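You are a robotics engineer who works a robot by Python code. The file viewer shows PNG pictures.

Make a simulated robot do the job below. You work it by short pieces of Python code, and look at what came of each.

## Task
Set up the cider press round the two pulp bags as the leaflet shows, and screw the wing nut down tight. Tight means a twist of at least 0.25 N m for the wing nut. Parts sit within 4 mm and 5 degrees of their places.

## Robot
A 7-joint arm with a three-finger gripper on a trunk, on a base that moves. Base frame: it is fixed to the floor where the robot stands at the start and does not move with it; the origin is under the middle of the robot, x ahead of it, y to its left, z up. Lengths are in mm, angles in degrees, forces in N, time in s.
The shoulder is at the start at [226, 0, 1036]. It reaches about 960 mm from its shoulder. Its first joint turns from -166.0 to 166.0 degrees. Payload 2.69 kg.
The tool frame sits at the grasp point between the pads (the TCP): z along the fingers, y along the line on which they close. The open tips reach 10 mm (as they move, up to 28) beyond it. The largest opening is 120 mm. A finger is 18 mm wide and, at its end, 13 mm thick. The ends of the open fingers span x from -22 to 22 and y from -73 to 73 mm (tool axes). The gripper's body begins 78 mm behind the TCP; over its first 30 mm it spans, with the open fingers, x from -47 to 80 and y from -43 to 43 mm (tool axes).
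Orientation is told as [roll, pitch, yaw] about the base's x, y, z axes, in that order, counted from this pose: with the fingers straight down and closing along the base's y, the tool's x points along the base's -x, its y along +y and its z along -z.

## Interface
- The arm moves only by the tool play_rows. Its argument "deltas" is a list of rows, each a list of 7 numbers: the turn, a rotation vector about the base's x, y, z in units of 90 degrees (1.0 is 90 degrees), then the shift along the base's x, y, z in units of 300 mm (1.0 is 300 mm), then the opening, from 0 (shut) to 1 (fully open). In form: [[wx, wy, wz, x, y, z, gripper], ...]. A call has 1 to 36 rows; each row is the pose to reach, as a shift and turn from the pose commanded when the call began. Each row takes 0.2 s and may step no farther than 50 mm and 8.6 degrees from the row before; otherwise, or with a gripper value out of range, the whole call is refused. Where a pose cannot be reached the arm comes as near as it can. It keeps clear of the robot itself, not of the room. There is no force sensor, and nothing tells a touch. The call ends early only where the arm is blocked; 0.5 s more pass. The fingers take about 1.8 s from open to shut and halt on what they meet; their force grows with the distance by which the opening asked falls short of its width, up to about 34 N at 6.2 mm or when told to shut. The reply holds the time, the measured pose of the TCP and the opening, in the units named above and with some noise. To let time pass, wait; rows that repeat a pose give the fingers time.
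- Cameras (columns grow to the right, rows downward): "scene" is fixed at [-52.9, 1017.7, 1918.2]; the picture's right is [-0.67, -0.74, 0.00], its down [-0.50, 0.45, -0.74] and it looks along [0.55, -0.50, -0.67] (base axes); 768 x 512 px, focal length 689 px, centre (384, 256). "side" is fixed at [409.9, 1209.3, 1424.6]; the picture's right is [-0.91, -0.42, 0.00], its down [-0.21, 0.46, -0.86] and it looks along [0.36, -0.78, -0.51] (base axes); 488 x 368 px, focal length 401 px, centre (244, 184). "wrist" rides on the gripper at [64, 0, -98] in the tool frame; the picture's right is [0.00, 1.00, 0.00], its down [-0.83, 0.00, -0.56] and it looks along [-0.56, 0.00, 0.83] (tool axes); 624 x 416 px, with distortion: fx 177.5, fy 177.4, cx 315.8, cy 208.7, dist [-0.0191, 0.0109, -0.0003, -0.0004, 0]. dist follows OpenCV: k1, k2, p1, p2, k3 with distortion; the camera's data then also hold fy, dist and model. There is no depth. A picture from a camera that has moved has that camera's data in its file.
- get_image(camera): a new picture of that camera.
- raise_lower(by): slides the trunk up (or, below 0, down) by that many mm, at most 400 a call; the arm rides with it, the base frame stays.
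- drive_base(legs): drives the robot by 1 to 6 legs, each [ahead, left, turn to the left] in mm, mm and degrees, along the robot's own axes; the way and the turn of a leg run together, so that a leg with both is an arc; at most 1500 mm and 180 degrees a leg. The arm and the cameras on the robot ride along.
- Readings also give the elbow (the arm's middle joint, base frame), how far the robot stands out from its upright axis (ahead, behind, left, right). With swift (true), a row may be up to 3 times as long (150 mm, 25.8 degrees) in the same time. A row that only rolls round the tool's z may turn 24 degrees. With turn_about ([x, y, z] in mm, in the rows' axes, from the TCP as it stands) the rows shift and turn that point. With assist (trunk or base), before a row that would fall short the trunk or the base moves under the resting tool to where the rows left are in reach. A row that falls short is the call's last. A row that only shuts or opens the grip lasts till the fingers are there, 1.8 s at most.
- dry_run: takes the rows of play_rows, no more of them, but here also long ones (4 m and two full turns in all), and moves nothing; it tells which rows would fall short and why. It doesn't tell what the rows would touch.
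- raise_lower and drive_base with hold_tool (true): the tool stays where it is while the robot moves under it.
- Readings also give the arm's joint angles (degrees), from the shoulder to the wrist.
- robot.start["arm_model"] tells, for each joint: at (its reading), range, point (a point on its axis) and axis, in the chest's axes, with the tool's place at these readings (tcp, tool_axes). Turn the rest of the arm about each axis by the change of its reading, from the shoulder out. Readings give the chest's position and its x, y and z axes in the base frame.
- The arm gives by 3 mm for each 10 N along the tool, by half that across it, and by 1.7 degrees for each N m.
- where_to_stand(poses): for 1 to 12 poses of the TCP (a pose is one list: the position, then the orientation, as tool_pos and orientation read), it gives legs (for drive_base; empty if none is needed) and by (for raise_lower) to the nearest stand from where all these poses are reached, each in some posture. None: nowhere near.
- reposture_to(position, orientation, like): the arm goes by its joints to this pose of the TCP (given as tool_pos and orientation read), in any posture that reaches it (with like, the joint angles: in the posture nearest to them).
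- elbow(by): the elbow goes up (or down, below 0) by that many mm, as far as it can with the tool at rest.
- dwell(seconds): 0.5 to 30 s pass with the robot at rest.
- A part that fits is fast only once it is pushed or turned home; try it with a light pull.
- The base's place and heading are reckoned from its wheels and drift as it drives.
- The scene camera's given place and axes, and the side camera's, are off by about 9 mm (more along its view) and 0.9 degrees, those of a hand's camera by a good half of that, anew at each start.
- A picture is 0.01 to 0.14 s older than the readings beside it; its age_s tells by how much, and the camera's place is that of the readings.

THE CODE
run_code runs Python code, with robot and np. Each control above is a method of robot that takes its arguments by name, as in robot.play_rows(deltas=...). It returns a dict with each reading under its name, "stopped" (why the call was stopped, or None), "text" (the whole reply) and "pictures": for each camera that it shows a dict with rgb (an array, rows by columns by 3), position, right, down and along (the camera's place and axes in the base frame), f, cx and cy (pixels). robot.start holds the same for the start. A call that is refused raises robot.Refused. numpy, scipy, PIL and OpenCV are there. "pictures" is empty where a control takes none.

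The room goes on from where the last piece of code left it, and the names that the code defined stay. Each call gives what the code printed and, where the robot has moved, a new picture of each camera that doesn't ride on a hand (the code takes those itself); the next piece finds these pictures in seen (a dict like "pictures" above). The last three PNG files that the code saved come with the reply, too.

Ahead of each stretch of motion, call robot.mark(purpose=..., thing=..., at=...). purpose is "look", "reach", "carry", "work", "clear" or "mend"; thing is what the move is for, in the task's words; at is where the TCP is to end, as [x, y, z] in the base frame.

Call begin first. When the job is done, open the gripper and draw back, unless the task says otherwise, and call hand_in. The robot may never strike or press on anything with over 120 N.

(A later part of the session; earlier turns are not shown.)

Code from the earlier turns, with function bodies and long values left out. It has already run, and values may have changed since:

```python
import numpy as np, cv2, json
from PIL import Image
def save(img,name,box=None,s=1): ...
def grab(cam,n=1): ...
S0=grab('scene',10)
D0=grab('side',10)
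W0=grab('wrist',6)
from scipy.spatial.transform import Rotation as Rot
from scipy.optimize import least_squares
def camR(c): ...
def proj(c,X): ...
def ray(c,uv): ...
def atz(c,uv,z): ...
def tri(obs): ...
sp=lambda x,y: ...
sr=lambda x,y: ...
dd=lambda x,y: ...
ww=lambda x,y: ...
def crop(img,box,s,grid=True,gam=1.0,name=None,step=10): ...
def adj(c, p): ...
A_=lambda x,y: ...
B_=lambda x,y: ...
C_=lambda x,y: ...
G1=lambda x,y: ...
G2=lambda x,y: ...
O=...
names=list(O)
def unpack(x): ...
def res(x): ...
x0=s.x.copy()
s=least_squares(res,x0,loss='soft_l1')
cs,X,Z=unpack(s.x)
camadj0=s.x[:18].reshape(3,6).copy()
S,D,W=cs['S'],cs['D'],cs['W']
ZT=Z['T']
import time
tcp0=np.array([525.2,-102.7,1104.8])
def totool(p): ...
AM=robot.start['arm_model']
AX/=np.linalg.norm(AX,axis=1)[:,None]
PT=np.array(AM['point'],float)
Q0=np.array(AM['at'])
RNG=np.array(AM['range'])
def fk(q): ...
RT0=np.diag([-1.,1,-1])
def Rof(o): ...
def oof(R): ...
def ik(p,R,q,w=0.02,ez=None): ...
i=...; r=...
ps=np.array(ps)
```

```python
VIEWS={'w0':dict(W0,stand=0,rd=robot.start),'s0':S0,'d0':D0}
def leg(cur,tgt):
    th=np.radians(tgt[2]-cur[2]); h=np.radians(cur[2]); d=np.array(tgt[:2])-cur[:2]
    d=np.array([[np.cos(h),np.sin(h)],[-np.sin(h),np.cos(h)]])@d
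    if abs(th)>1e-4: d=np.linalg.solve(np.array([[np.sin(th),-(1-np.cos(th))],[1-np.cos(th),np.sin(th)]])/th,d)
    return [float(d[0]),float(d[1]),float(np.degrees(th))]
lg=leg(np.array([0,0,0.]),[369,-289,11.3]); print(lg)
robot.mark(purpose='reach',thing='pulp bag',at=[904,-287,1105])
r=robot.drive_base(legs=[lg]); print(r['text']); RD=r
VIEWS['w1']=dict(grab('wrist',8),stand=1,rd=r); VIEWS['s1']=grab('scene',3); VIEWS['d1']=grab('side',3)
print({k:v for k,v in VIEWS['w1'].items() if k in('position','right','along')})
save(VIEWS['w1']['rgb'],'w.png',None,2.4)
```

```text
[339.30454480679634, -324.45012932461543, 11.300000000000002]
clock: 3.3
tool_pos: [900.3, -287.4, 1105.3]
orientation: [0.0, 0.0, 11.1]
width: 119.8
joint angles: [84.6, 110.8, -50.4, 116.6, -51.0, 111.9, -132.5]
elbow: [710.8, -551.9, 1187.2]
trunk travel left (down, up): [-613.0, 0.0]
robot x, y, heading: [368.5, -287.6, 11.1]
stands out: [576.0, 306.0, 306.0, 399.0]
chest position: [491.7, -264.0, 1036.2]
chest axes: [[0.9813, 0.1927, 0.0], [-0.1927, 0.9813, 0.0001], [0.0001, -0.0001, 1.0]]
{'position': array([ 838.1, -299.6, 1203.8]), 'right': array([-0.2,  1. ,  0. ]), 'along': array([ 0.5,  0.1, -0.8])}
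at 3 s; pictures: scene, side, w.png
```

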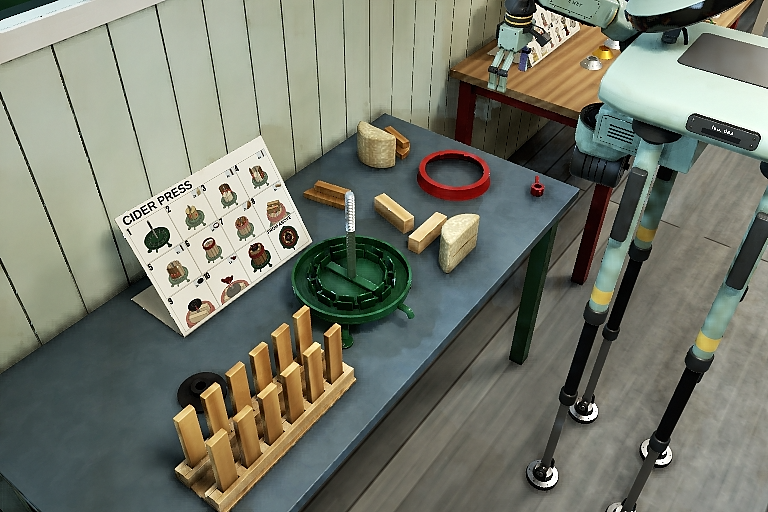

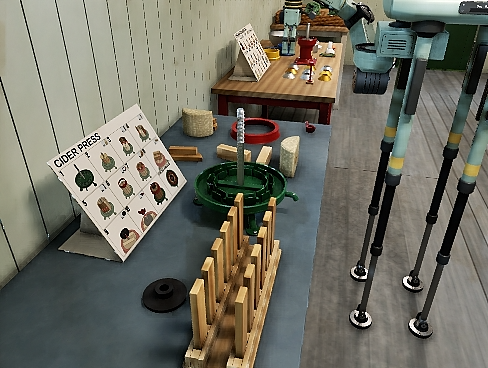

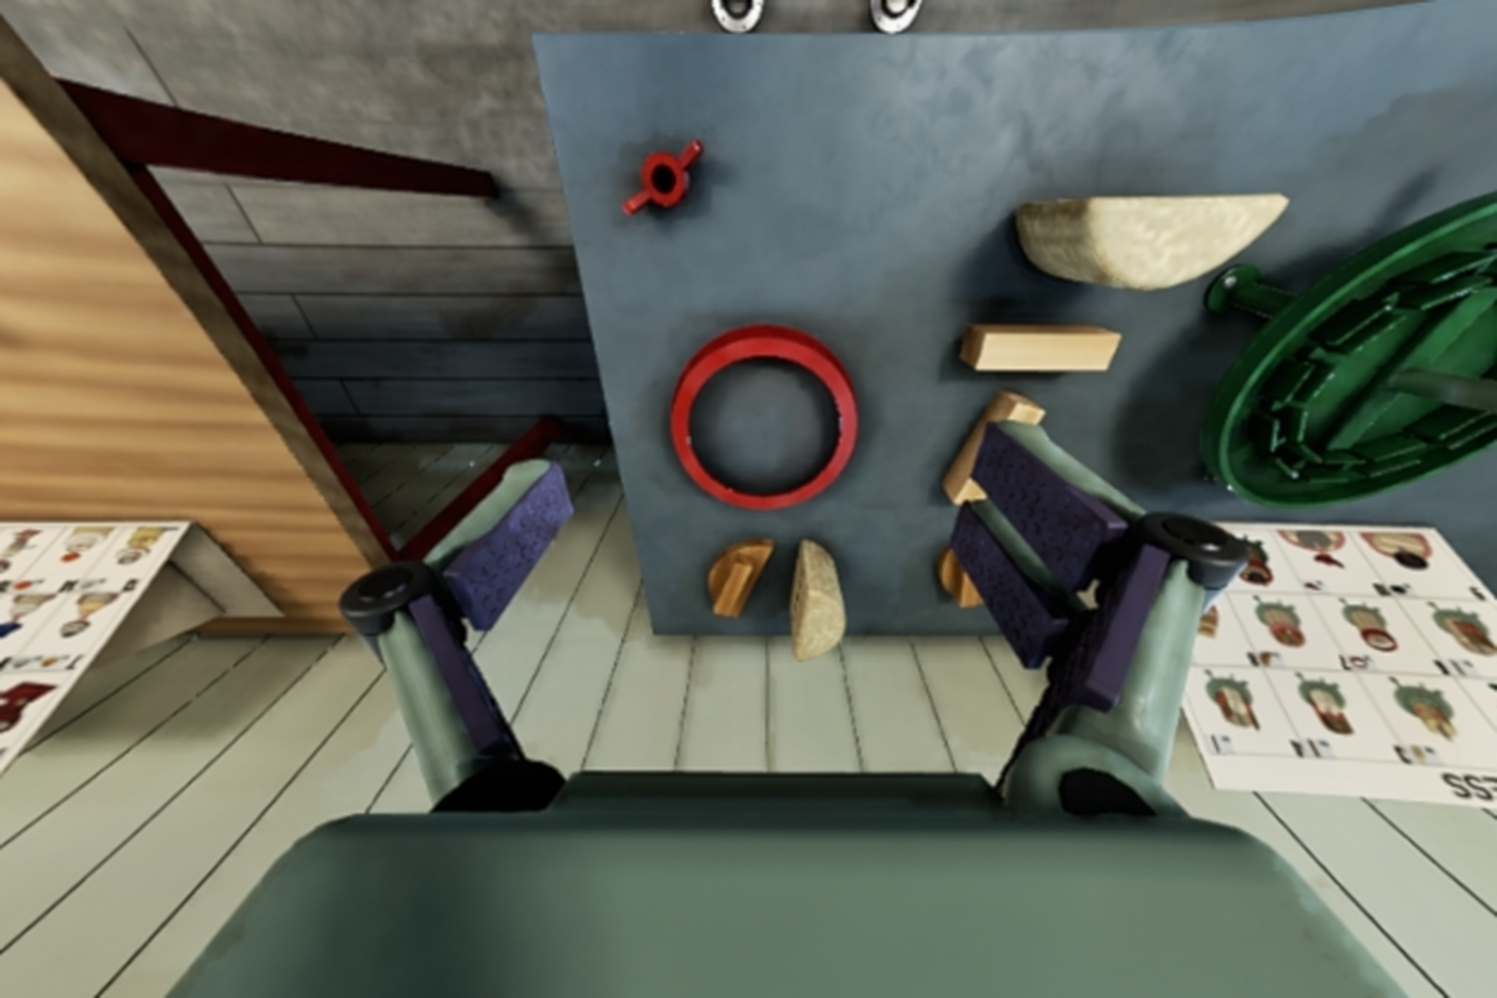

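```python
src=r'''
import numpy as np, cv2
from scipy.spatial import ConvexHull
from scipy.ndimage import map_coordinates, gaussian_filter, gaussian_filter1d
PV={}; PRI={}; OBJ={}; MEAS={}; PTS=[]
def par(n,v,s,keep=False):
    if not(keep and n in PV): PV[n]=float(v)
    PRI[n]=(float(v),float(s)); return n
def pars(pre,keys,vals,sig): return [par(pre+'.'+k,v,s) for k,v,s in zip(keys.split(),vals,sig)]
def Rz(a): a=np.radians(a); c,s=np.cos(a),np.sin(a); return np.array([[c,-s,0],[s,c,0],[0,0,1.]])
def RV(v):
    return cv2.Rodrigues(np.radians(np.asarray(v,float)))[0]
RC=np.array([[0,1,0],[-0.8303,0,-0.5573],[-0.5573,0,0.8303]]); RC/=np.linalg.norm(RC,axis=1)[:,None]; PC=np.array([64,0,-98.])
K6='rx ry rz x y z'
STC={}
def g6(P,pre): return np.array([P[pre+'.'+k] for k in K6.split()])
def n6(pre): return [pre+'.'+k for k in K6.split()]
def o2w(P,k,p,R=None):
    c=STC[k]; Q=Rz(P['st%d.a'%k]); p2=Q@(np.asarray(p,float)-c)+c+[P['st%d.x'%k],P['st%d.y'%k],0]
    return p2 if R is None else (p2,Q@R)
def w2o(P,k,p,R=None):
    c=STC[k]; Q=Rz(-P['st%d.a'%k]); p2=Q@(np.asarray(p,float)-c-[P['st%d.x'%k],P['st%d.y'%k],0])+c
    return p2 if R is None else (p2,Q@R)
def toolpose(P,vn):
    v=VIEWS[vn]; e=g6(P,vn); return o2w(P,v['stand'],v['tp']+e[3:],RV(e[:3])@v['tR'])
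def toolpars(vn): k=VIEWS[vn]['stand']; return n6(vn)+['st%d.x'%k,'st%d.y'%k,'st%d.a'%k]
def camof(P,vn):
    v=VIEWS[vn]
    if vn[0]=='w':
        p,R=toolpose(P,vn); m=g6(P,'mnt'); Rc=RV(m[:3])@RC@R.T
        return dict(position=p+R@(PC+m[3:]),right=Rc[0],down=Rc[1],along=Rc[2],f=177.5*(1+P['wi.f']),fy=177.4*(1+P['wi.f']+P['wi.a']),cx=315.8+P['wi.cx'],cy=208.7+P['wi.cy'],dist=[-0.0191+P['wi.k1'],0.0109+P['wi.k2'],-0.0003,-0.0004,0])
    c=adj(S0 if vn[0]=='s' else D0,g6(P,'cam'+vn[0])); c['f']=c['f']*(1+P['cam'+vn[0]+'.f']); return c
def campars(vn):
    if vn[0]=='w': return toolpars(vn)+n6('mnt')+['wi.f','wi.a','wi.cx','wi.cy','wi.k1','wi.k2','bias.w']
    return n6('cam'+vn[0])+['cam'+vn[0]+'.f','bias.'+vn[0]]
class Rec(dict):
    def __init__(s,d): s.d=d; s.used=set()
    def __getitem__(s,k): s.used.add(k); return s.d[k]
def obj(name,fn): OBJ[name]=fn
def geo(P,on):
    g=OBJ[on](P); return g.get('parts',[]),g.get('curves',[]),g.get('occ',[])
def verts(P,on):
    a,b,_=geo(P,on); return np.vstack(list(a)+list(b))
def box(x0,x1,y0,y1,z0,z1): return np.array([[x,y,z] for x in(x0,x1) for y in(y0,y1) for z in(z0,z1)],float)
def circ(r,z,n=48,a0=0,a1=360): a=np.radians(np.linspace(a0,a1,n+1)); return np.c_[r*np.cos(a),r*np.sin(a),np.full(n+1,z)]
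def ringparts(prof,n=24):
    out=[]
    for i in range(n):
        out.append(np.array([[r*np.cos(a),r*np.sin(a),z] for r,z in prof for a in(2*np.pi*i/n,2*np.pi*(i+1)/n)]))
    return out
def place(g,R,t): return {k:[a@R.T+t for a in v] for k,v in g.items()}
def tipz(w): return -82.0+np.sqrt(max(60.**2-(w/2+10-27)**2,1))+50
def hand_occ(p,R,w,m=2.0):
    zt=tipz(w); out=[]
    for sg,xs in((-1,[0]),(1,[-13,13])):
        for x in xs:
            y0,y1=sorted((sg*(w/2-m),sg*(w/2+15+m)))
            out.append(box(x-9-m,x+9+m,y0,y1,zt-50,zt+m))
            yk=sg*(w/2+10); out.append(np.vstack([box(x-11-m,x+11+m,yk-10-m,yk+10+m,zt-60-m,zt-40+m),box(x-10-m,x+10+m,sg*27-12-m,sg*27+12+m,-90,-72)]))
    out.append(box(-48,30,-45,45,-160,-77))
    return [a@R.T+p for a in out]
def occluded(c,X,hulls,eps=0.5):
    occ=np.zeros(len(X),bool); Dd=X-c
    for eq in hulls:
        a=eq[:,:3]@c+eq[:,3]+eps; b=Dd@eq[:,:3].T
        with np.errstate(divide='ignore',invalid='ignore'): t=-a/b
        t0=np.where(b<0,t,-np.inf).max(1); t1=np.where(b>0,t,np.inf).min(1)
        occ|=(np.maximum(t0,0)<np.minimum(t1,1))
    return occ
def edges_of(V,c):
    h=ConvexHull(V); n=h.equations[:,:3]; fr=(n@c+h.equations[:,3])>0; E=[]
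    for f,(sx,nb) in enumerate(zip(h.simplices,h.neighbors)):
        for k in range(3):
            g=nb[k]
            if g<f: continue
            if fr[f]!=fr[g] or (fr[f] and n[f]@n[g]<0.7): E.append((sx[(k+1)%3],sx[(k+2)%3]))
    return E
def samples(vn,objs,step=3,occl=None):
    c=camof(PV,vn); v=VIEWS[vn]; Hh,Ww=v['rgb'].shape[:2]; hulls=[]
    for on in set(list(objs)+list(occl or [])):
        a,b,o=geo(PV,on); hulls+=[ConvexHull(x).equations for x in list(a)+list(o)]
    if vn[0]=='w': hulls+=[ConvexHull(x).equations for x in hand_occ(*toolpose(PV,vn),v['wid'])]
    elif 'hand' in v: hulls+=[ConvexHull(x).equations for x in hand_occ(*toolpose(PV,v['hand']),VIEWS[v['hand']]['wid'],4)]
    out={}
    for on in objs:
        a,b,_=geo(PV,on); V=np.vstack(list(a)+list(b)); E=[]; off=0
        for x in a: E+=[(i+off,j+off) for i,j in edges_of(x,c['position'])]; off+=len(x)
        for x in b: E+=[(off+i,off+i+1) for i in range(len(x)-1)]; off+=len(x)
        dep=(V-c['position'])@c['along']; I=[];J=[];T=[]; acc=0.5
        uv=proj(c,V)
        for i,j in E:
            if dep[i]<10 or dep[j]<10: continue
            L=min(np.linalg.norm(uv[i]-uv[j]),600)
            if L>2*step:
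                n=int((L-3)/step); ts=(1.5+(np.arange(n)+.5)*(L-3)/n)/L
            else:
                acc+=L/step; n=int(acc); acc-=n; ts=(np.arange(n)+.5)/max(n,1)
            I+=[i]*len(ts);J+=[j]*len(ts);T+=list(ts)
        if not I: continue
        I,J,T=np.array(I),np.array(J),np.array(T); Xs=V[I]+(V[J]-V[I])*T[:,None]
        u=proj(c,Xs); tg=proj(c,Xs+(V[J]-V[I])*1e-3)-u; tg/=np.linalg.norm(tg,axis=1)[:,None]+1e-12
        q=(Xs-c['position'])@camR(c).T
        ok=(u[:,0]>5)&(u[:,0]<Ww-5)&(u[:,1]>5)&(u[:,1]<(316 if vn[0]=='w' else Hh-5))&(np.hypot(q[:,0],q[:,1])<2.3*q[:,2])
        for x0,y0,x1,y1 in v.get('mask',[]): ok&=~((u[:,0]>x0)&(u[:,0]<x1)&(u[:,1]>y0)&(u[:,1]<y1))
        ok[ok]=~occluded(c['position'],Xs[ok],hulls)
        if ok.any(): out[on]=dict(I=I[ok],J=J[ok],T=T[ok],u=u[ok],tg=tg[ok])
    return out
def measure(vn,objs,rad=3,occl=None,step=3,thr=4,wt=1.0):
    v=VIEWS[vn]; im=v['rgb'].astype(np.float32)
    for k in [k for k in MEAS if k[0]==vn and k[1] in objs]: del MEAS[k]
    ds=np.arange(-rad-1.5,rad+1.51,0.25)
    for on,s in samples(vn,objs,step,occl).items():
        n=np.c_[-s['tg'][:,1],s['tg'][:,0]]
        pp=s['u'][:,None,None,:]+ds[None,:,None,None]*n[:,None,None,:]+np.array([-1,0,1.])[None,None,:,None]*s['tg'][:,None,None,:]-0.5
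        pr=np.stack([map_coordinates(im[...,ch],[pp[...,1],pp[...,0]],order=1,mode='nearest').mean(2) for ch in range(3)],-1)
        g=gaussian_filter1d(pr,2.0,axis=1,order=1)*4; gm=np.linalg.norm(g,axis=2)/1.732
        pk=np.zeros_like(gm,bool); pk[:,1:-1]=(gm[:,1:-1]>gm[:,:-2])&(gm[:,1:-1]>=gm[:,2:]); pk&=np.abs(ds)<=rad
        sc=np.where(pk,gm*np.exp(-.5*(ds/(0.7*rad))**2),0); k=np.clip(sc.argmax(1),1,len(ds)-2); r=np.arange(len(k))
        a,b,c=gm[r,k-1],gm[r,k],gm[r,k+1]; d=ds[k]+0.25*0.5*(a-c)/np.minimum(a-2*b+c,-1e-6)
        ok=(sc.max(1)>0)&(b>thr)
        if ok.any(): MEAS[(vn,on)]=dict(I=s['I'][ok],J=s['J'][ok],T=s['T'][ok],n=n[ok],m=(s['u']+d[:,None]*n)[ok],w=wt*np.minimum(1,b[ok]/15),sg=np.sign(g[r,k].sum(1))[ok])
def eres(P,vn,m,V,c):
    Xs=V[m['I']]+(V[m['J']]-V[m['I']])*m['T'][:,None]
    return ((proj(c,Xs)-m['m'])*m['n']).sum(1)+P['bias.'+vn[0]]*m['sg']
def solve(free=None,keys=None,it=3,sig=0.6,cs=0.35,extra=(),verbose=True,cov=False):
    keys=list(MEAS) if keys is None else keys
    used={}
    for on in {k[1] for k in keys}: r=Rec(PV); OBJ[on](r); used[on]=r.used
    ex=[]
    for f in extra: r=Rec(PV); f(r); ex.append((f,r.used))
    al=set()
    for vn,on in keys: al|=set(campars(vn))|used[on]
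    for f,u in ex: al|=u
    fr=sorted(n for n in al if PRI[n][1]>0 and (free is None or any(n.startswith(f) for f in free))); ix={n:i for i,n in enumerate(fr)}
    for _ in range(it):
        A=np.diag([1/PRI[n][1]**2 for n in fr]); b=np.array([(PRI[n][0]-PV[n])/PRI[n][1]**2 for n in fr])
        V0={on:verts(PV,on) for on in used}; C0={vn:camof(PV,vn) for vn in {k[0] for k in keys}}; Vc={}; Cc={}; allr=[]
        for vn,on in keys:
            m=MEAS[(vn,on)]; r0=eres(PV,vn,m,V0[on],C0[vn]); cp=set(campars(vn)); ps=[n for n in cp|used[on] if n in ix]
            allr.append(r0)
            if not ps: continue
            Jm=np.zeros((len(r0),len(ps)))
            for j,n in enumerate(ps):
                h=min(PRI[n][1]*1e-2,1e-2); PV[n]+=h
                if n in used[on] and (on,n) not in Vc: Vc[(on,n)]=verts(PV,on)
                if n in cp and (vn,n) not in Cc: Cc[(vn,n)]=camof(PV,vn)
                Jm[:,j]=(eres(PV,vn,m,Vc.get((on,n),V0[on]),Cc.get((vn,n),C0[vn]))-r0)/h; PV[n]-=h
            w=m['w']/sig**2/(1+(r0/cs)**2); ii=[ix[n] for n in ps]
            A[np.ix_(ii,ii)]+=Jm.T@(Jm*w[:,None]); b[ii]-=Jm.T@(w*r0)
        for f,u in ex:
            r0=np.atleast_1d(f(PV)); ps=[n for n in u if n in ix]; Jm=np.zeros((len(r0),len(ps)))
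            for j,n in enumerate(ps):
                h=min(PRI[n][1]*1e-2,1e-2); PV[n]+=h; Jm[:,j]=(np.atleast_1d(f(PV))-r0)/h; PV[n]-=h
            w=1/(1+(r0/3)**2); ii=[ix[n] for n in ps]; A[np.ix_(ii,ii)]+=Jm.T@(Jm*w[:,None]); b[ii]-=Jm.T@(w*r0)
        dx=np.linalg.solve(A,b)
        for n,d in zip(fr,dx): PV[n]+=d
    global SD
    SD=dict(zip(fr,np.sqrt(np.diag(np.linalg.inv(A)))))
    if verbose and allr: print('n',sum(map(len,allr)),'med',round(float(np.median(np.abs(np.concatenate(allr)))),3))
def show(*pre):
    for p in pre: print(p,' '.join('%s=%.2f%s'%(n[len(p):].lstrip('.'),PV[n],'(%.2f)'%SD[n] if n in SD else '') for n in PV if n.startswith(p+'.')))
def overlay(vn,objs,bx,s,name=None,gam=0.8,occl=None,step=1.5,meas=False):
    im=crop(VIEWS[vn]['rgb'],bx,s,gam=gam,step=10 if s>=4 else 20)
    for on,d in samples(vn,objs,step,occl).items():
        for u in d['u']: cv2.circle(im,(int((u[0]-bx[0])*s),int((u[1]-bx[1])*s)),1,(255,0,255),-1)
        if meas and (vn,on) in MEAS:
            for u in MEAS[(vn,on)]['m']: cv2.circle(im,(int((u[0]-bx[0])*s),int((u[1]-bx[1])*s)),1,(0,255,255),-1)
    if name: Image.fromarray(im).save(name)
    return im
def addw(vn,c,stand,rd):
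    Rt=camR(c).T@RC; Rt=Rot.from_matrix(Rt).as_matrix(); pt=c['position']-Rt@PC
    Rr=Rof(rd['orientation']); pr=np.array(rd['tool_pos'])
    VIEWS[vn]=dict(c,stand=stand,rd={k:v for k,v in rd.items() if k not in('pictures','text')},wid=rd['width'],tp=(pt+pr)/2,tR=Rot.from_matrix(Rt+Rr).as_matrix(),tpc=pt,tRc=Rt)
    pars(vn,K6,[0]*6,[.12,.12,.12,.6,.6,.6])
    return pt-pr,np.degrees(Rot.from_matrix(Rt@Rr.T).as_rotvec())
def addstand(k,c,s=(8,8,.8)): STC[k]=np.array([c[0],c[1],0.]); pars('st%d'%k,'x y a',[0,0,0],s)
SD={}
'''
open('lib.py','w').write(src); exec(src)
np.set_printoptions(precision=2)
pars('cams',K6+' f',[0]*7,[.55,.55,.55,6,6,10,.002]); pars('camd',K6+' f',[0]*7,[.55,.55,.55,6,6,10,.002]); pars('mnt',K6,[0]*6,[.35,.35,.35,3.5,3.5,3.5])
for i,p in enumerate(['cams','camd']):
    for n,v in zip(n6(p),camadj0[i]): PV[n]=v
pars('wi','f a cx cy k1 k2',[0]*6,[.003,.001,.7,.7,.002,.001]); pars('bias','w s d',[0]*3,[.15]*3)
addstand(0,[0,0],(0,0,0)); addstand(1,[369,-288])
print(addw('w0',W0,0,robot.start),addw('w1',VIEWS['w1'],1,RD))
pars('tab','x y a z d',[751.5,-491.8,11.25,741.2,693],[10,10,1,5,10])
def f_tab(P):
    d=P['tab.d']; ln=lambda a,b,n:np.linspace(a,b,n)
    return place(dict(curves=[ln([0,0,0],[0,1400,0],29),ln([0,0,0],[d,0,0],15),ln([d,0,0],[d,1400,0],29)]),Rz(P['tab.a']),np.array([P['tab.x'],P['tab.y'],P['tab.z']]))
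obj('tab',f_tab)
pars('blk','L W H',[129,35,42.8],[3,3,3]); pars('k1','x y a',[1002.4,3.1,-4.4],[10,10,5]); pars('k2','x y a',[885,-7.5,101],[10,10,5])
def g_blk(P): return dict(parts=[box(-P['blk.L']/2,P['blk.L']/2,-P['blk.W']/2,P['blk.W']/2,0,P['blk.H'])])
def ontab(n,g): return lambda P:place(g(P),Rz(P[n+'.a']),np.array([P[n+'.x'],P[n+'.y'],P['tab.z']]))
obj('k1',ontab('k1',g_blk)); obj('k2',ontab('k2',g_blk))
pars('hp','ri ro rb H',[84,103,108,28],[3,3,3,3]); pars('hoop','x y a',[1028.5,-259.3,0],[10,10,0])
def g_hoop(P):
    ri,ro,rb,Hh=[P['hp.'+k] for k in'ri ro rb H'.split()]
    return dict(curves=[circ(ri,Hh),circ(ro,Hh),circ(rb,0)],occ=ringparts([(ri+1,Hh),(ro,Hh),(rb,0),(rb-4,0)]))
obj('hoop',ontab('hoop',g_hoop))
pars('bg','R T H e',[72,57,103,5],[4,4,4,2]); pars('bag1','x y a',[766,-13,10],[10,10,5]); pars('bag2','x y a',[1250,-162,99.7],[10,10,5])
def g_bag(P):
    # origin: middle of flat side's bottom; +x toward the curved side
    R,T,Hh,e=[P['bg.'+k] for k in'R T H e'.split()]; d=R-T; am=np.arccos((d+e)/(R-e)); out=[]
    for ph in(0,30,60,90):
        ro=e*np.cos(np.radians(ph)); dz=e-e*np.sin(np.radians(ph))
        a=np.linspace(-am,am,21); o=np.c_[(R-e+ro)*np.cos(a)-d,(R-e+ro)*np.sin(a)]
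        b=np.linspace(am,np.pi,5)[1:]; cn=np.c_[e+ro*np.cos(b),(R-e)*np.sin(am)+ro*np.sin(b)]
        o=np.vstack([o,cn,cn*[1,-1]]) if ph<90 else o
        out+=[np.c_[o,np.full(len(o),dz)],np.c_[o,np.full(len(o),Hh-dz)]]
    return dict(parts=[np.vstack(out)])
obj('bag1',ontab('bag1',g_bag)); obj('bag2',ontab('bag2',g_bag))
pars('pr','x y a ro ri zr zf zrib wrib lrib rs zs',[842.5,285,11.4,132,126,836,812,820,13,72,10,1055],[10,10,2,5,5,6,6,6,3,4,2,5])
def prT(P): return Rz(P['pr.a']),np.array([P['pr.x'],P['pr.y'],0])
def f_rim(P): return place(dict(curves=[circ(P['pr.ro'],P['pr.zr'],72),circ(P['pr.ri'],P['pr.zr'],72)],occ=ringparts([(P['pr.ri']+1,P['pr.zr']),(P['pr.ro'],P['pr.zr']),(P['pr.ro']-2,P['pr.zr']-30),(P['pr.ri']+1,P['pr.zr']-30)])),*prT(P))
obj('rim',f_rim)
def f_sp(P): r=P['pr.rs']; return place(dict(parts=[np.vstack([circ(r,P['pr.zrib'],24)[:-1],circ(r,P['pr.zs'],24)[:-1]])]),*prT(P))
obj('spin',f_sp)
def f_rib(P): return place(dict(parts=[box(-P['pr.lrib'],P['pr.lrib'],-P['pr.wrib'],P['pr.wrib'],P['pr.zf'],P['pr.zrib'])]),*prT(P))
obj('rib',f_rib)
ALL=['tab','k1','k2','hoop','bag1','bag2','rim','spin','rib']
overlay('w1',ALL,(200,0,624,300),3.6,'a.png'); overlay('s0',ALL,(280,100,600,340),4.6,'b.png'); overlay('d0',ALL,(160,100,340,240),7,'c.png');
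```

```text
(array([-1.31, -1.75,  1.49]), array([-0.06,  0.  ,  0.13])) (array([0.43, 0.47, 0.43]), array([0.03, 0.07, 0.27]))
at 3 s; pictures: a.png, b.png, c.png
```

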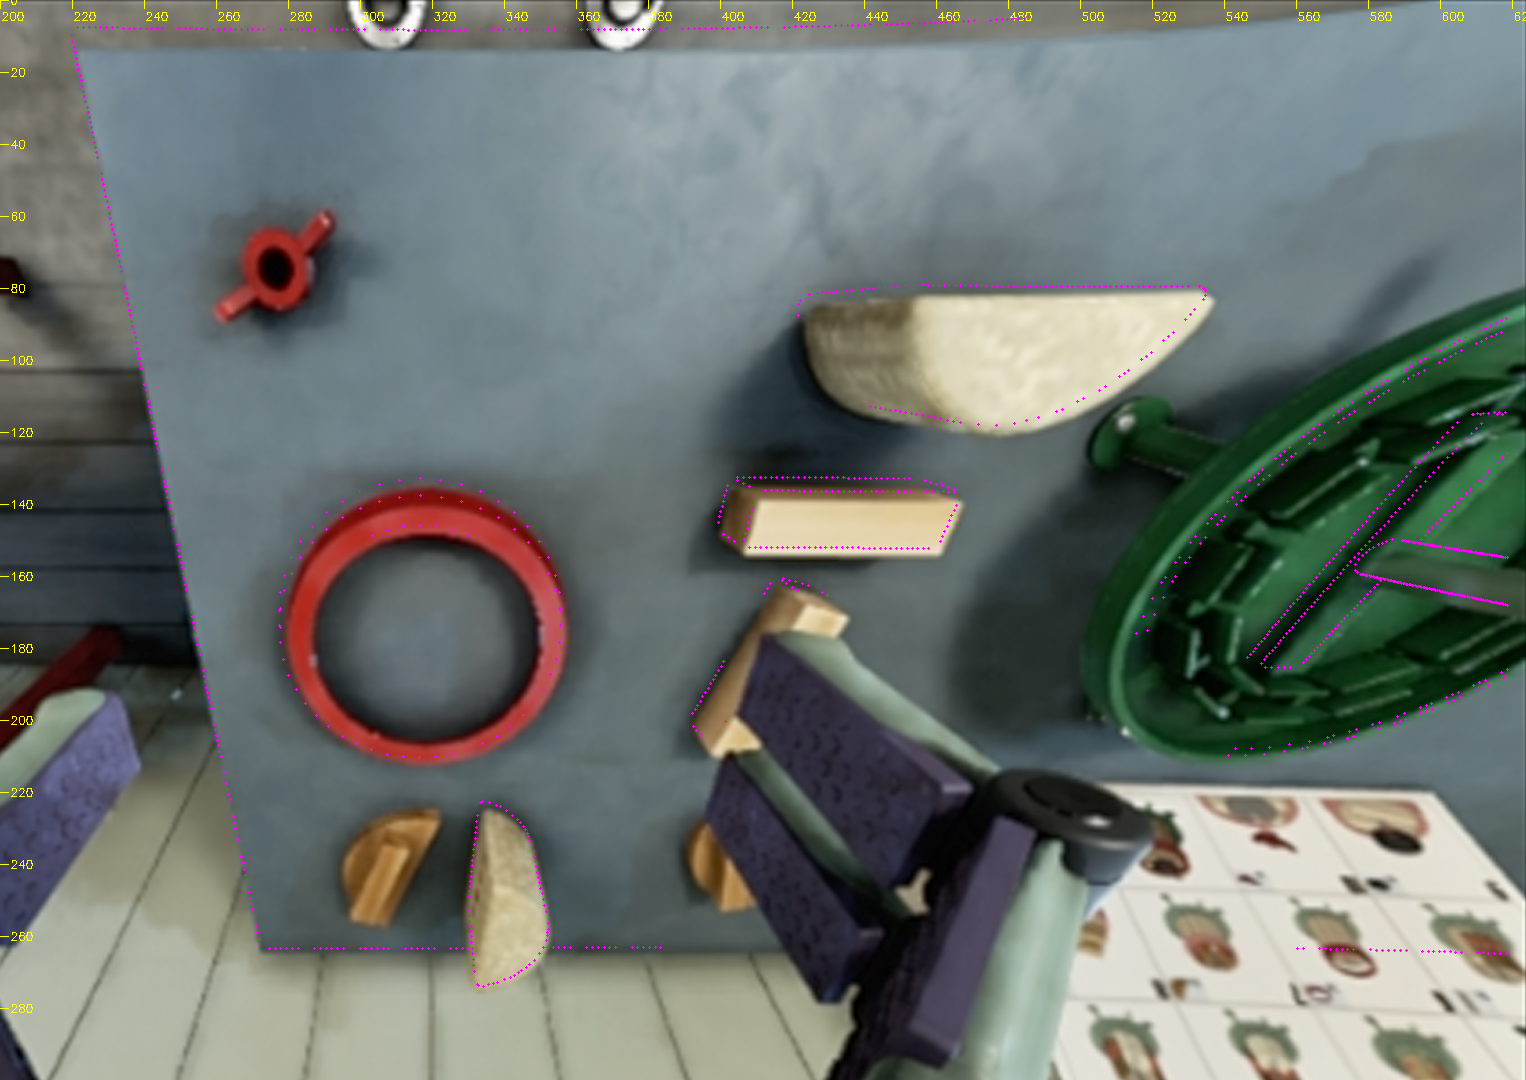

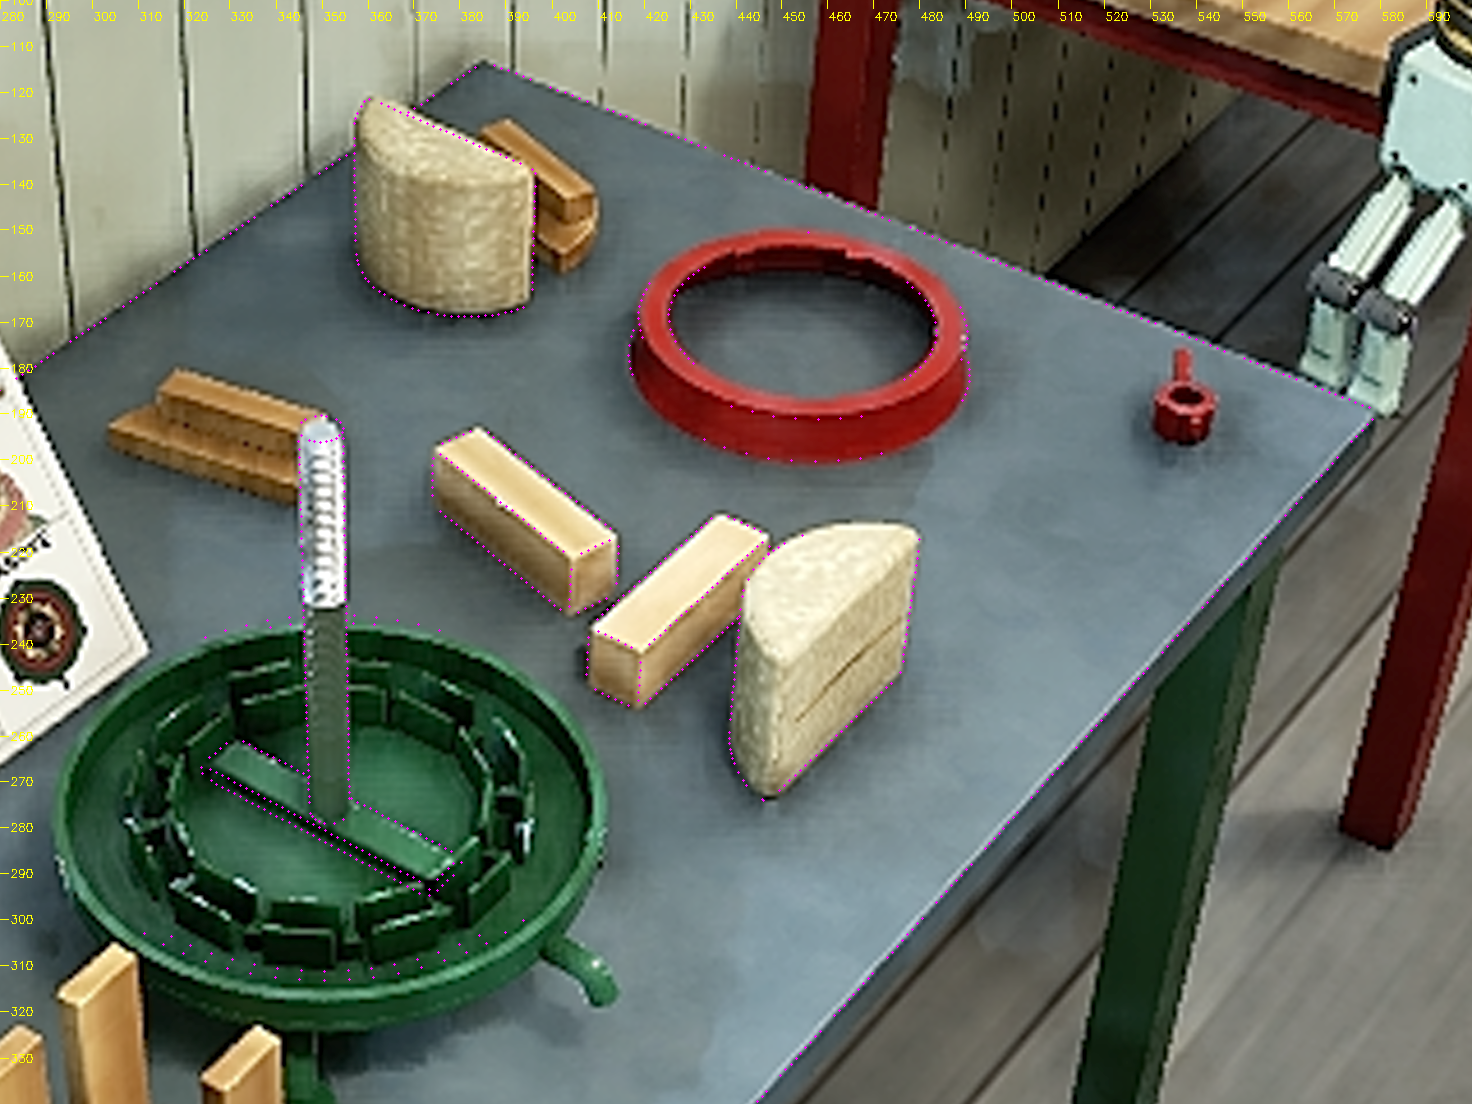

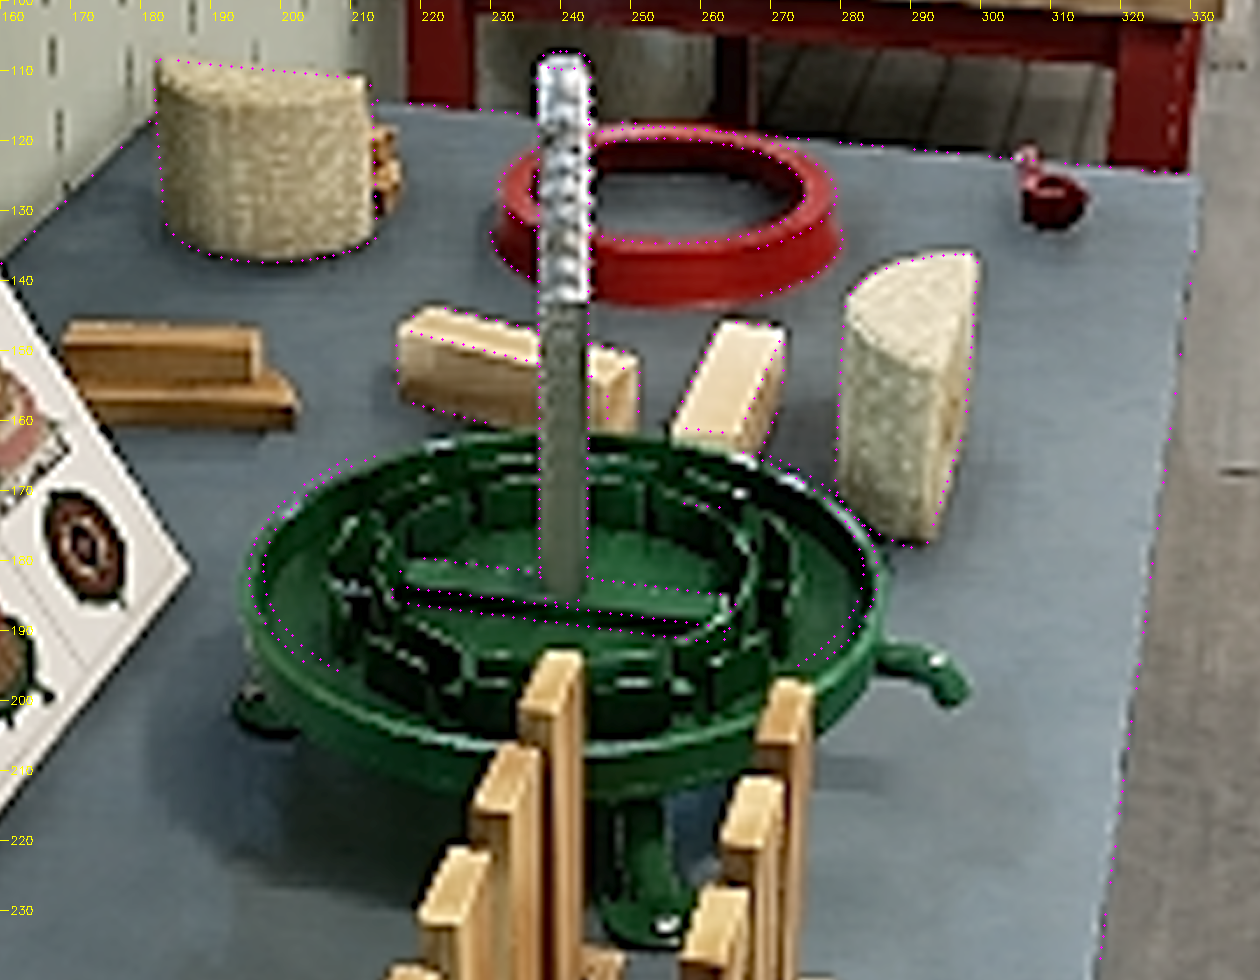

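```python
PV['pr.zr']=825; PV['pr.ro']=132; PV['pr.ri']=127; PRI['pr.zr']=(825,6)
pars('lf','x y z a t W H',[998.7,640.9,743.6,9.7,59.3,421,301],[10,10,4,2,2,6,6])
def f_lf(P):
    R=Rz(P['lf.a'])@RV([0,-P['lf.t'],0]); W_,H_=P['lf.W'],P['lf.H']; ln=np.linspace
    return place(dict(curves=[ln([0,0,0],[0,-W_,0],9),ln([H_,0,0],[H_,-W_,0],9),ln([0,0,0],[H_,0,0],7),ln([0,-W_,0],[H_,-W_,0],7)],occ=[box(0,H_,-W_,0,-3,0)]),R,np.array([P['lf.x'],P['lf.y'],P['lf.z']]))
obj('lf',f_lf)
pars('rk','x y a dv du',[672.4,475.1,11.35,60.05,79.6],[10,10,1,1,2]); pars('sv','W T L z0',[36.5,12.8,170,6],[2,2,4,0.01])
def g_stave(P): return dict(parts=[box(-P['sv.T']/2,P['sv.T']/2,-P['sv.W']/2,P['sv.W']/2,0,P['sv.L'])])
STV=[r_+str(i) for r_ in 'fb' for i in range(1,7)]
def rackpose(P,n):
    R=Rz(P['rk.a']); t=np.array([P['rk.x'],P['rk.y'],P['tab.z']+P['sv.z0']])+R@[P['rk.du']*(n[0]=='b')+P[n+'.u'],P['rk.dv']*(int(n[1])-1)+P[n+'.v'],0]
    return R@RV([P[n+'.rx'],P[n+'.ry'],P[n+'.a']]),t
for n in STV:
    pars(n,'u v a rx ry',[0]*5,[.3,.3,.5,.15,.15]); obj(n,lambda P,n=n:place(g_stave(P),*rackpose(P,n)))
def f_rack(P): return place(dict(occ=[box(-16,14,-45,345,0,36),box(P['rk.du']-14,P['rk.du']+16,-45,345,0,36)]),Rz(P['rk.a']),np.array([P['rk.x'],P['rk.y'],P['tab.z']]))
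obj('rack',f_rack)
pars('hb','R d t hx hw hl H',[76,12,17,32,23,104,38],[4,4,3,4,3,5,3]); pars('h1','x y a',[1171,98,-68.5],[10,10,5]); pars('h2','x y a',[1269,-222,-98],[10,10,5])
def g_hb(P):
    R,d,t,hx,hw,hl,Hh=[P['hb.'+k] for k in'R d t hx hw hl H'.split()]; am=np.degrees(np.arccos(d/R))
    return dict(parts=[np.vstack([circ(R,0,24,-am,am),circ(R,t,24,-am,am)])-[d,0,0],box(hx-hw/2,hx+hw/2,-hl/2,hl/2,t,Hh)])
obj('h1',ontab('h1',g_hb)); obj('h2',ontab('h2',g_hb))
ALL=['tab','k1','k2','hoop','bag1','bag2','rim','spin','rib','lf','h1','h2']+STV
pars('scr','x y z1 z2 x0',[16.6,43,-92,-128,0],[1,1,2,2,.3])
def screws(P,vn):
    p,R=toolpose(P,vn); return np.array([[sx*P['scr.x']+P['scr.x0'],P['scr.y'],z] for z in(P['scr.z2'],P['scr.z1']) for sx in(-1,1)])@R.T+p
EX=[]
def addscr(fv,wv,uv): EX.append(lambda P:((proj(camof(P,fv),screws(P,wv))-np.array(uv))/0.3).ravel())
addscr('s0','w0',[G1(252,553),G1(343,595),G1(229,654),G1(317,693)]); addscr('d0','w0',[G2(992,219),G2(1091,228),G2(975,325),G2(1071,333)])
PV['st1.x']=-7
VIEWS['s0']['hand']='w0'
def refit(vns,objs,rads=(4,2.5,1.5),free=None,occl=('rack',),keys=None,**k):
    for rad in rads:
        for vn in vns: measure(vn,objs,rad,occl=list(occl))
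        solve(free=free,extra=EX,cs=rad/4,keys=None if keys is None else [k_ for k_ in MEAS if k_[0] in vns],**k)
t=time.time()
for vn in['w0','w1']: measure(vn,['tab','k1','k2','hoop','bag1','bag2'],5,occl=['lf'])
solve(free=['st1','mnt'],cs=1.5)
refit(['s0','d0','w0','w1'],ALL,(2.5,2,1.5)); print(time.time()-t)
show('cams','camd','mnt','wi','bias','st1','tab','blk','hp','bg','pr','sv','rk','hb','bag1','bag2','h1','h2','hoop','scr')
overlay('w1',ALL,(200,0,624,300),3.6,'a.png'); overlay('s0',ALL,(160,100,520,512),3.4,'b.png',occl=['rack']); overlay('w0',ALL,(180,120,624,330),3.4,'c.png',occl=['rack']);
```

```text
n 868 med 0.463
n 4563 med 0.155
n 4645 med 0.149
n 4605 med 0.144
2.7214791774749756
cams rx=-0.56(0.04) ry=-0.36(0.11) rz=0.63(0.10) x=3.31(3.06) y=3.31(1.60) z=14.33(4.47) f=0.00(0.00)
camd rx=-0.12(0.03) ry=-0.38(0.12) rz=0.15(0.08) x=1.16(3.08) y=5.19(1.64) z=-6.79(3.84) f=-0.00(0.00)
mnt rx=-0.52(0.12) ry=0.26(0.13) rz=0.06(0.15) x=4.12(1.06) y=0.59(1.63) z=-1.27(1.50)
wi f=0.00(0.00) a=-0.00(0.00) cx=0.58(0.34) cy=-0.75(0.40) k1=-0.00(0.00) k2=0.00(0.00)
bias w=-0.17(0.03) s=-0.09(0.02) d=-0.05(0.02)
st1 x=0.51(1.53) y=-1.72(2.10) a=0.14(0.16)
tab x=750.82(1.56) y=-496.04(1.95) a=11.19(0.14) z=740.84(1.55) d=696.74(1.96)
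blk L=128.42(0.72) W=32.97(0.33) H=42.70(0.41)
hp ri=84.39(0.30) ro=100.82(0.33) rb=106.82(0.40) H=32.69(0.34)
bg R=73.70(0.85) T=57.56(0.38) H=107.42(0.61) e=9.62(0.70)
pr x=841.78(1.32) y=282.86(1.68) a=11.23(0.32) ro=132.70(0.42) ri=131.15(0.39) zr=826.40(1.40) zf=810.21(1.47) zrib=821.55(1.41) wrib=10.58(0.25) lrib=68.27(0.48) rs=9.94(0.12) zs=1052.52(1.52)
sv W=36.84(0.18) T=13.22(0.12) L=170.29(0.73) z0=6.00(0.01)
rk x=671.11(1.49) y=473.92(1.88) a=11.22(0.15) dv=59.93(0.18) du=80.18(0.33)
hb R=76.52(0.97) d=12.31(1.28) t=15.20(0.48) hx=31.09(0.56) hw=23.14(0.62) hl=101.93(1.33) H=38.66(0.55)
bag1 x=762.63(1.02) y=-13.03(1.40) a=10.80(0.28)
bag2 x=1250.29(2.23) y=-166.56(2.16) a=97.86(0.60)
h1 x=1170.92(2.00) y=94.45(2.04) a=-68.59(0.54)
h2 x=1270.62(2.34) y=-224.08(2.25) a=-98.97(0.55)
hoop x=1025.67(1.70) y=-258.54(1.82) a=0.00
scr x=16.83(0.25) y=43.15(0.93) z1=-92.35(1.17) z2=-128.61(1.19) x0=-0.05(0.30)
at 3 s; pictures: a.png, b.png, c.png
```

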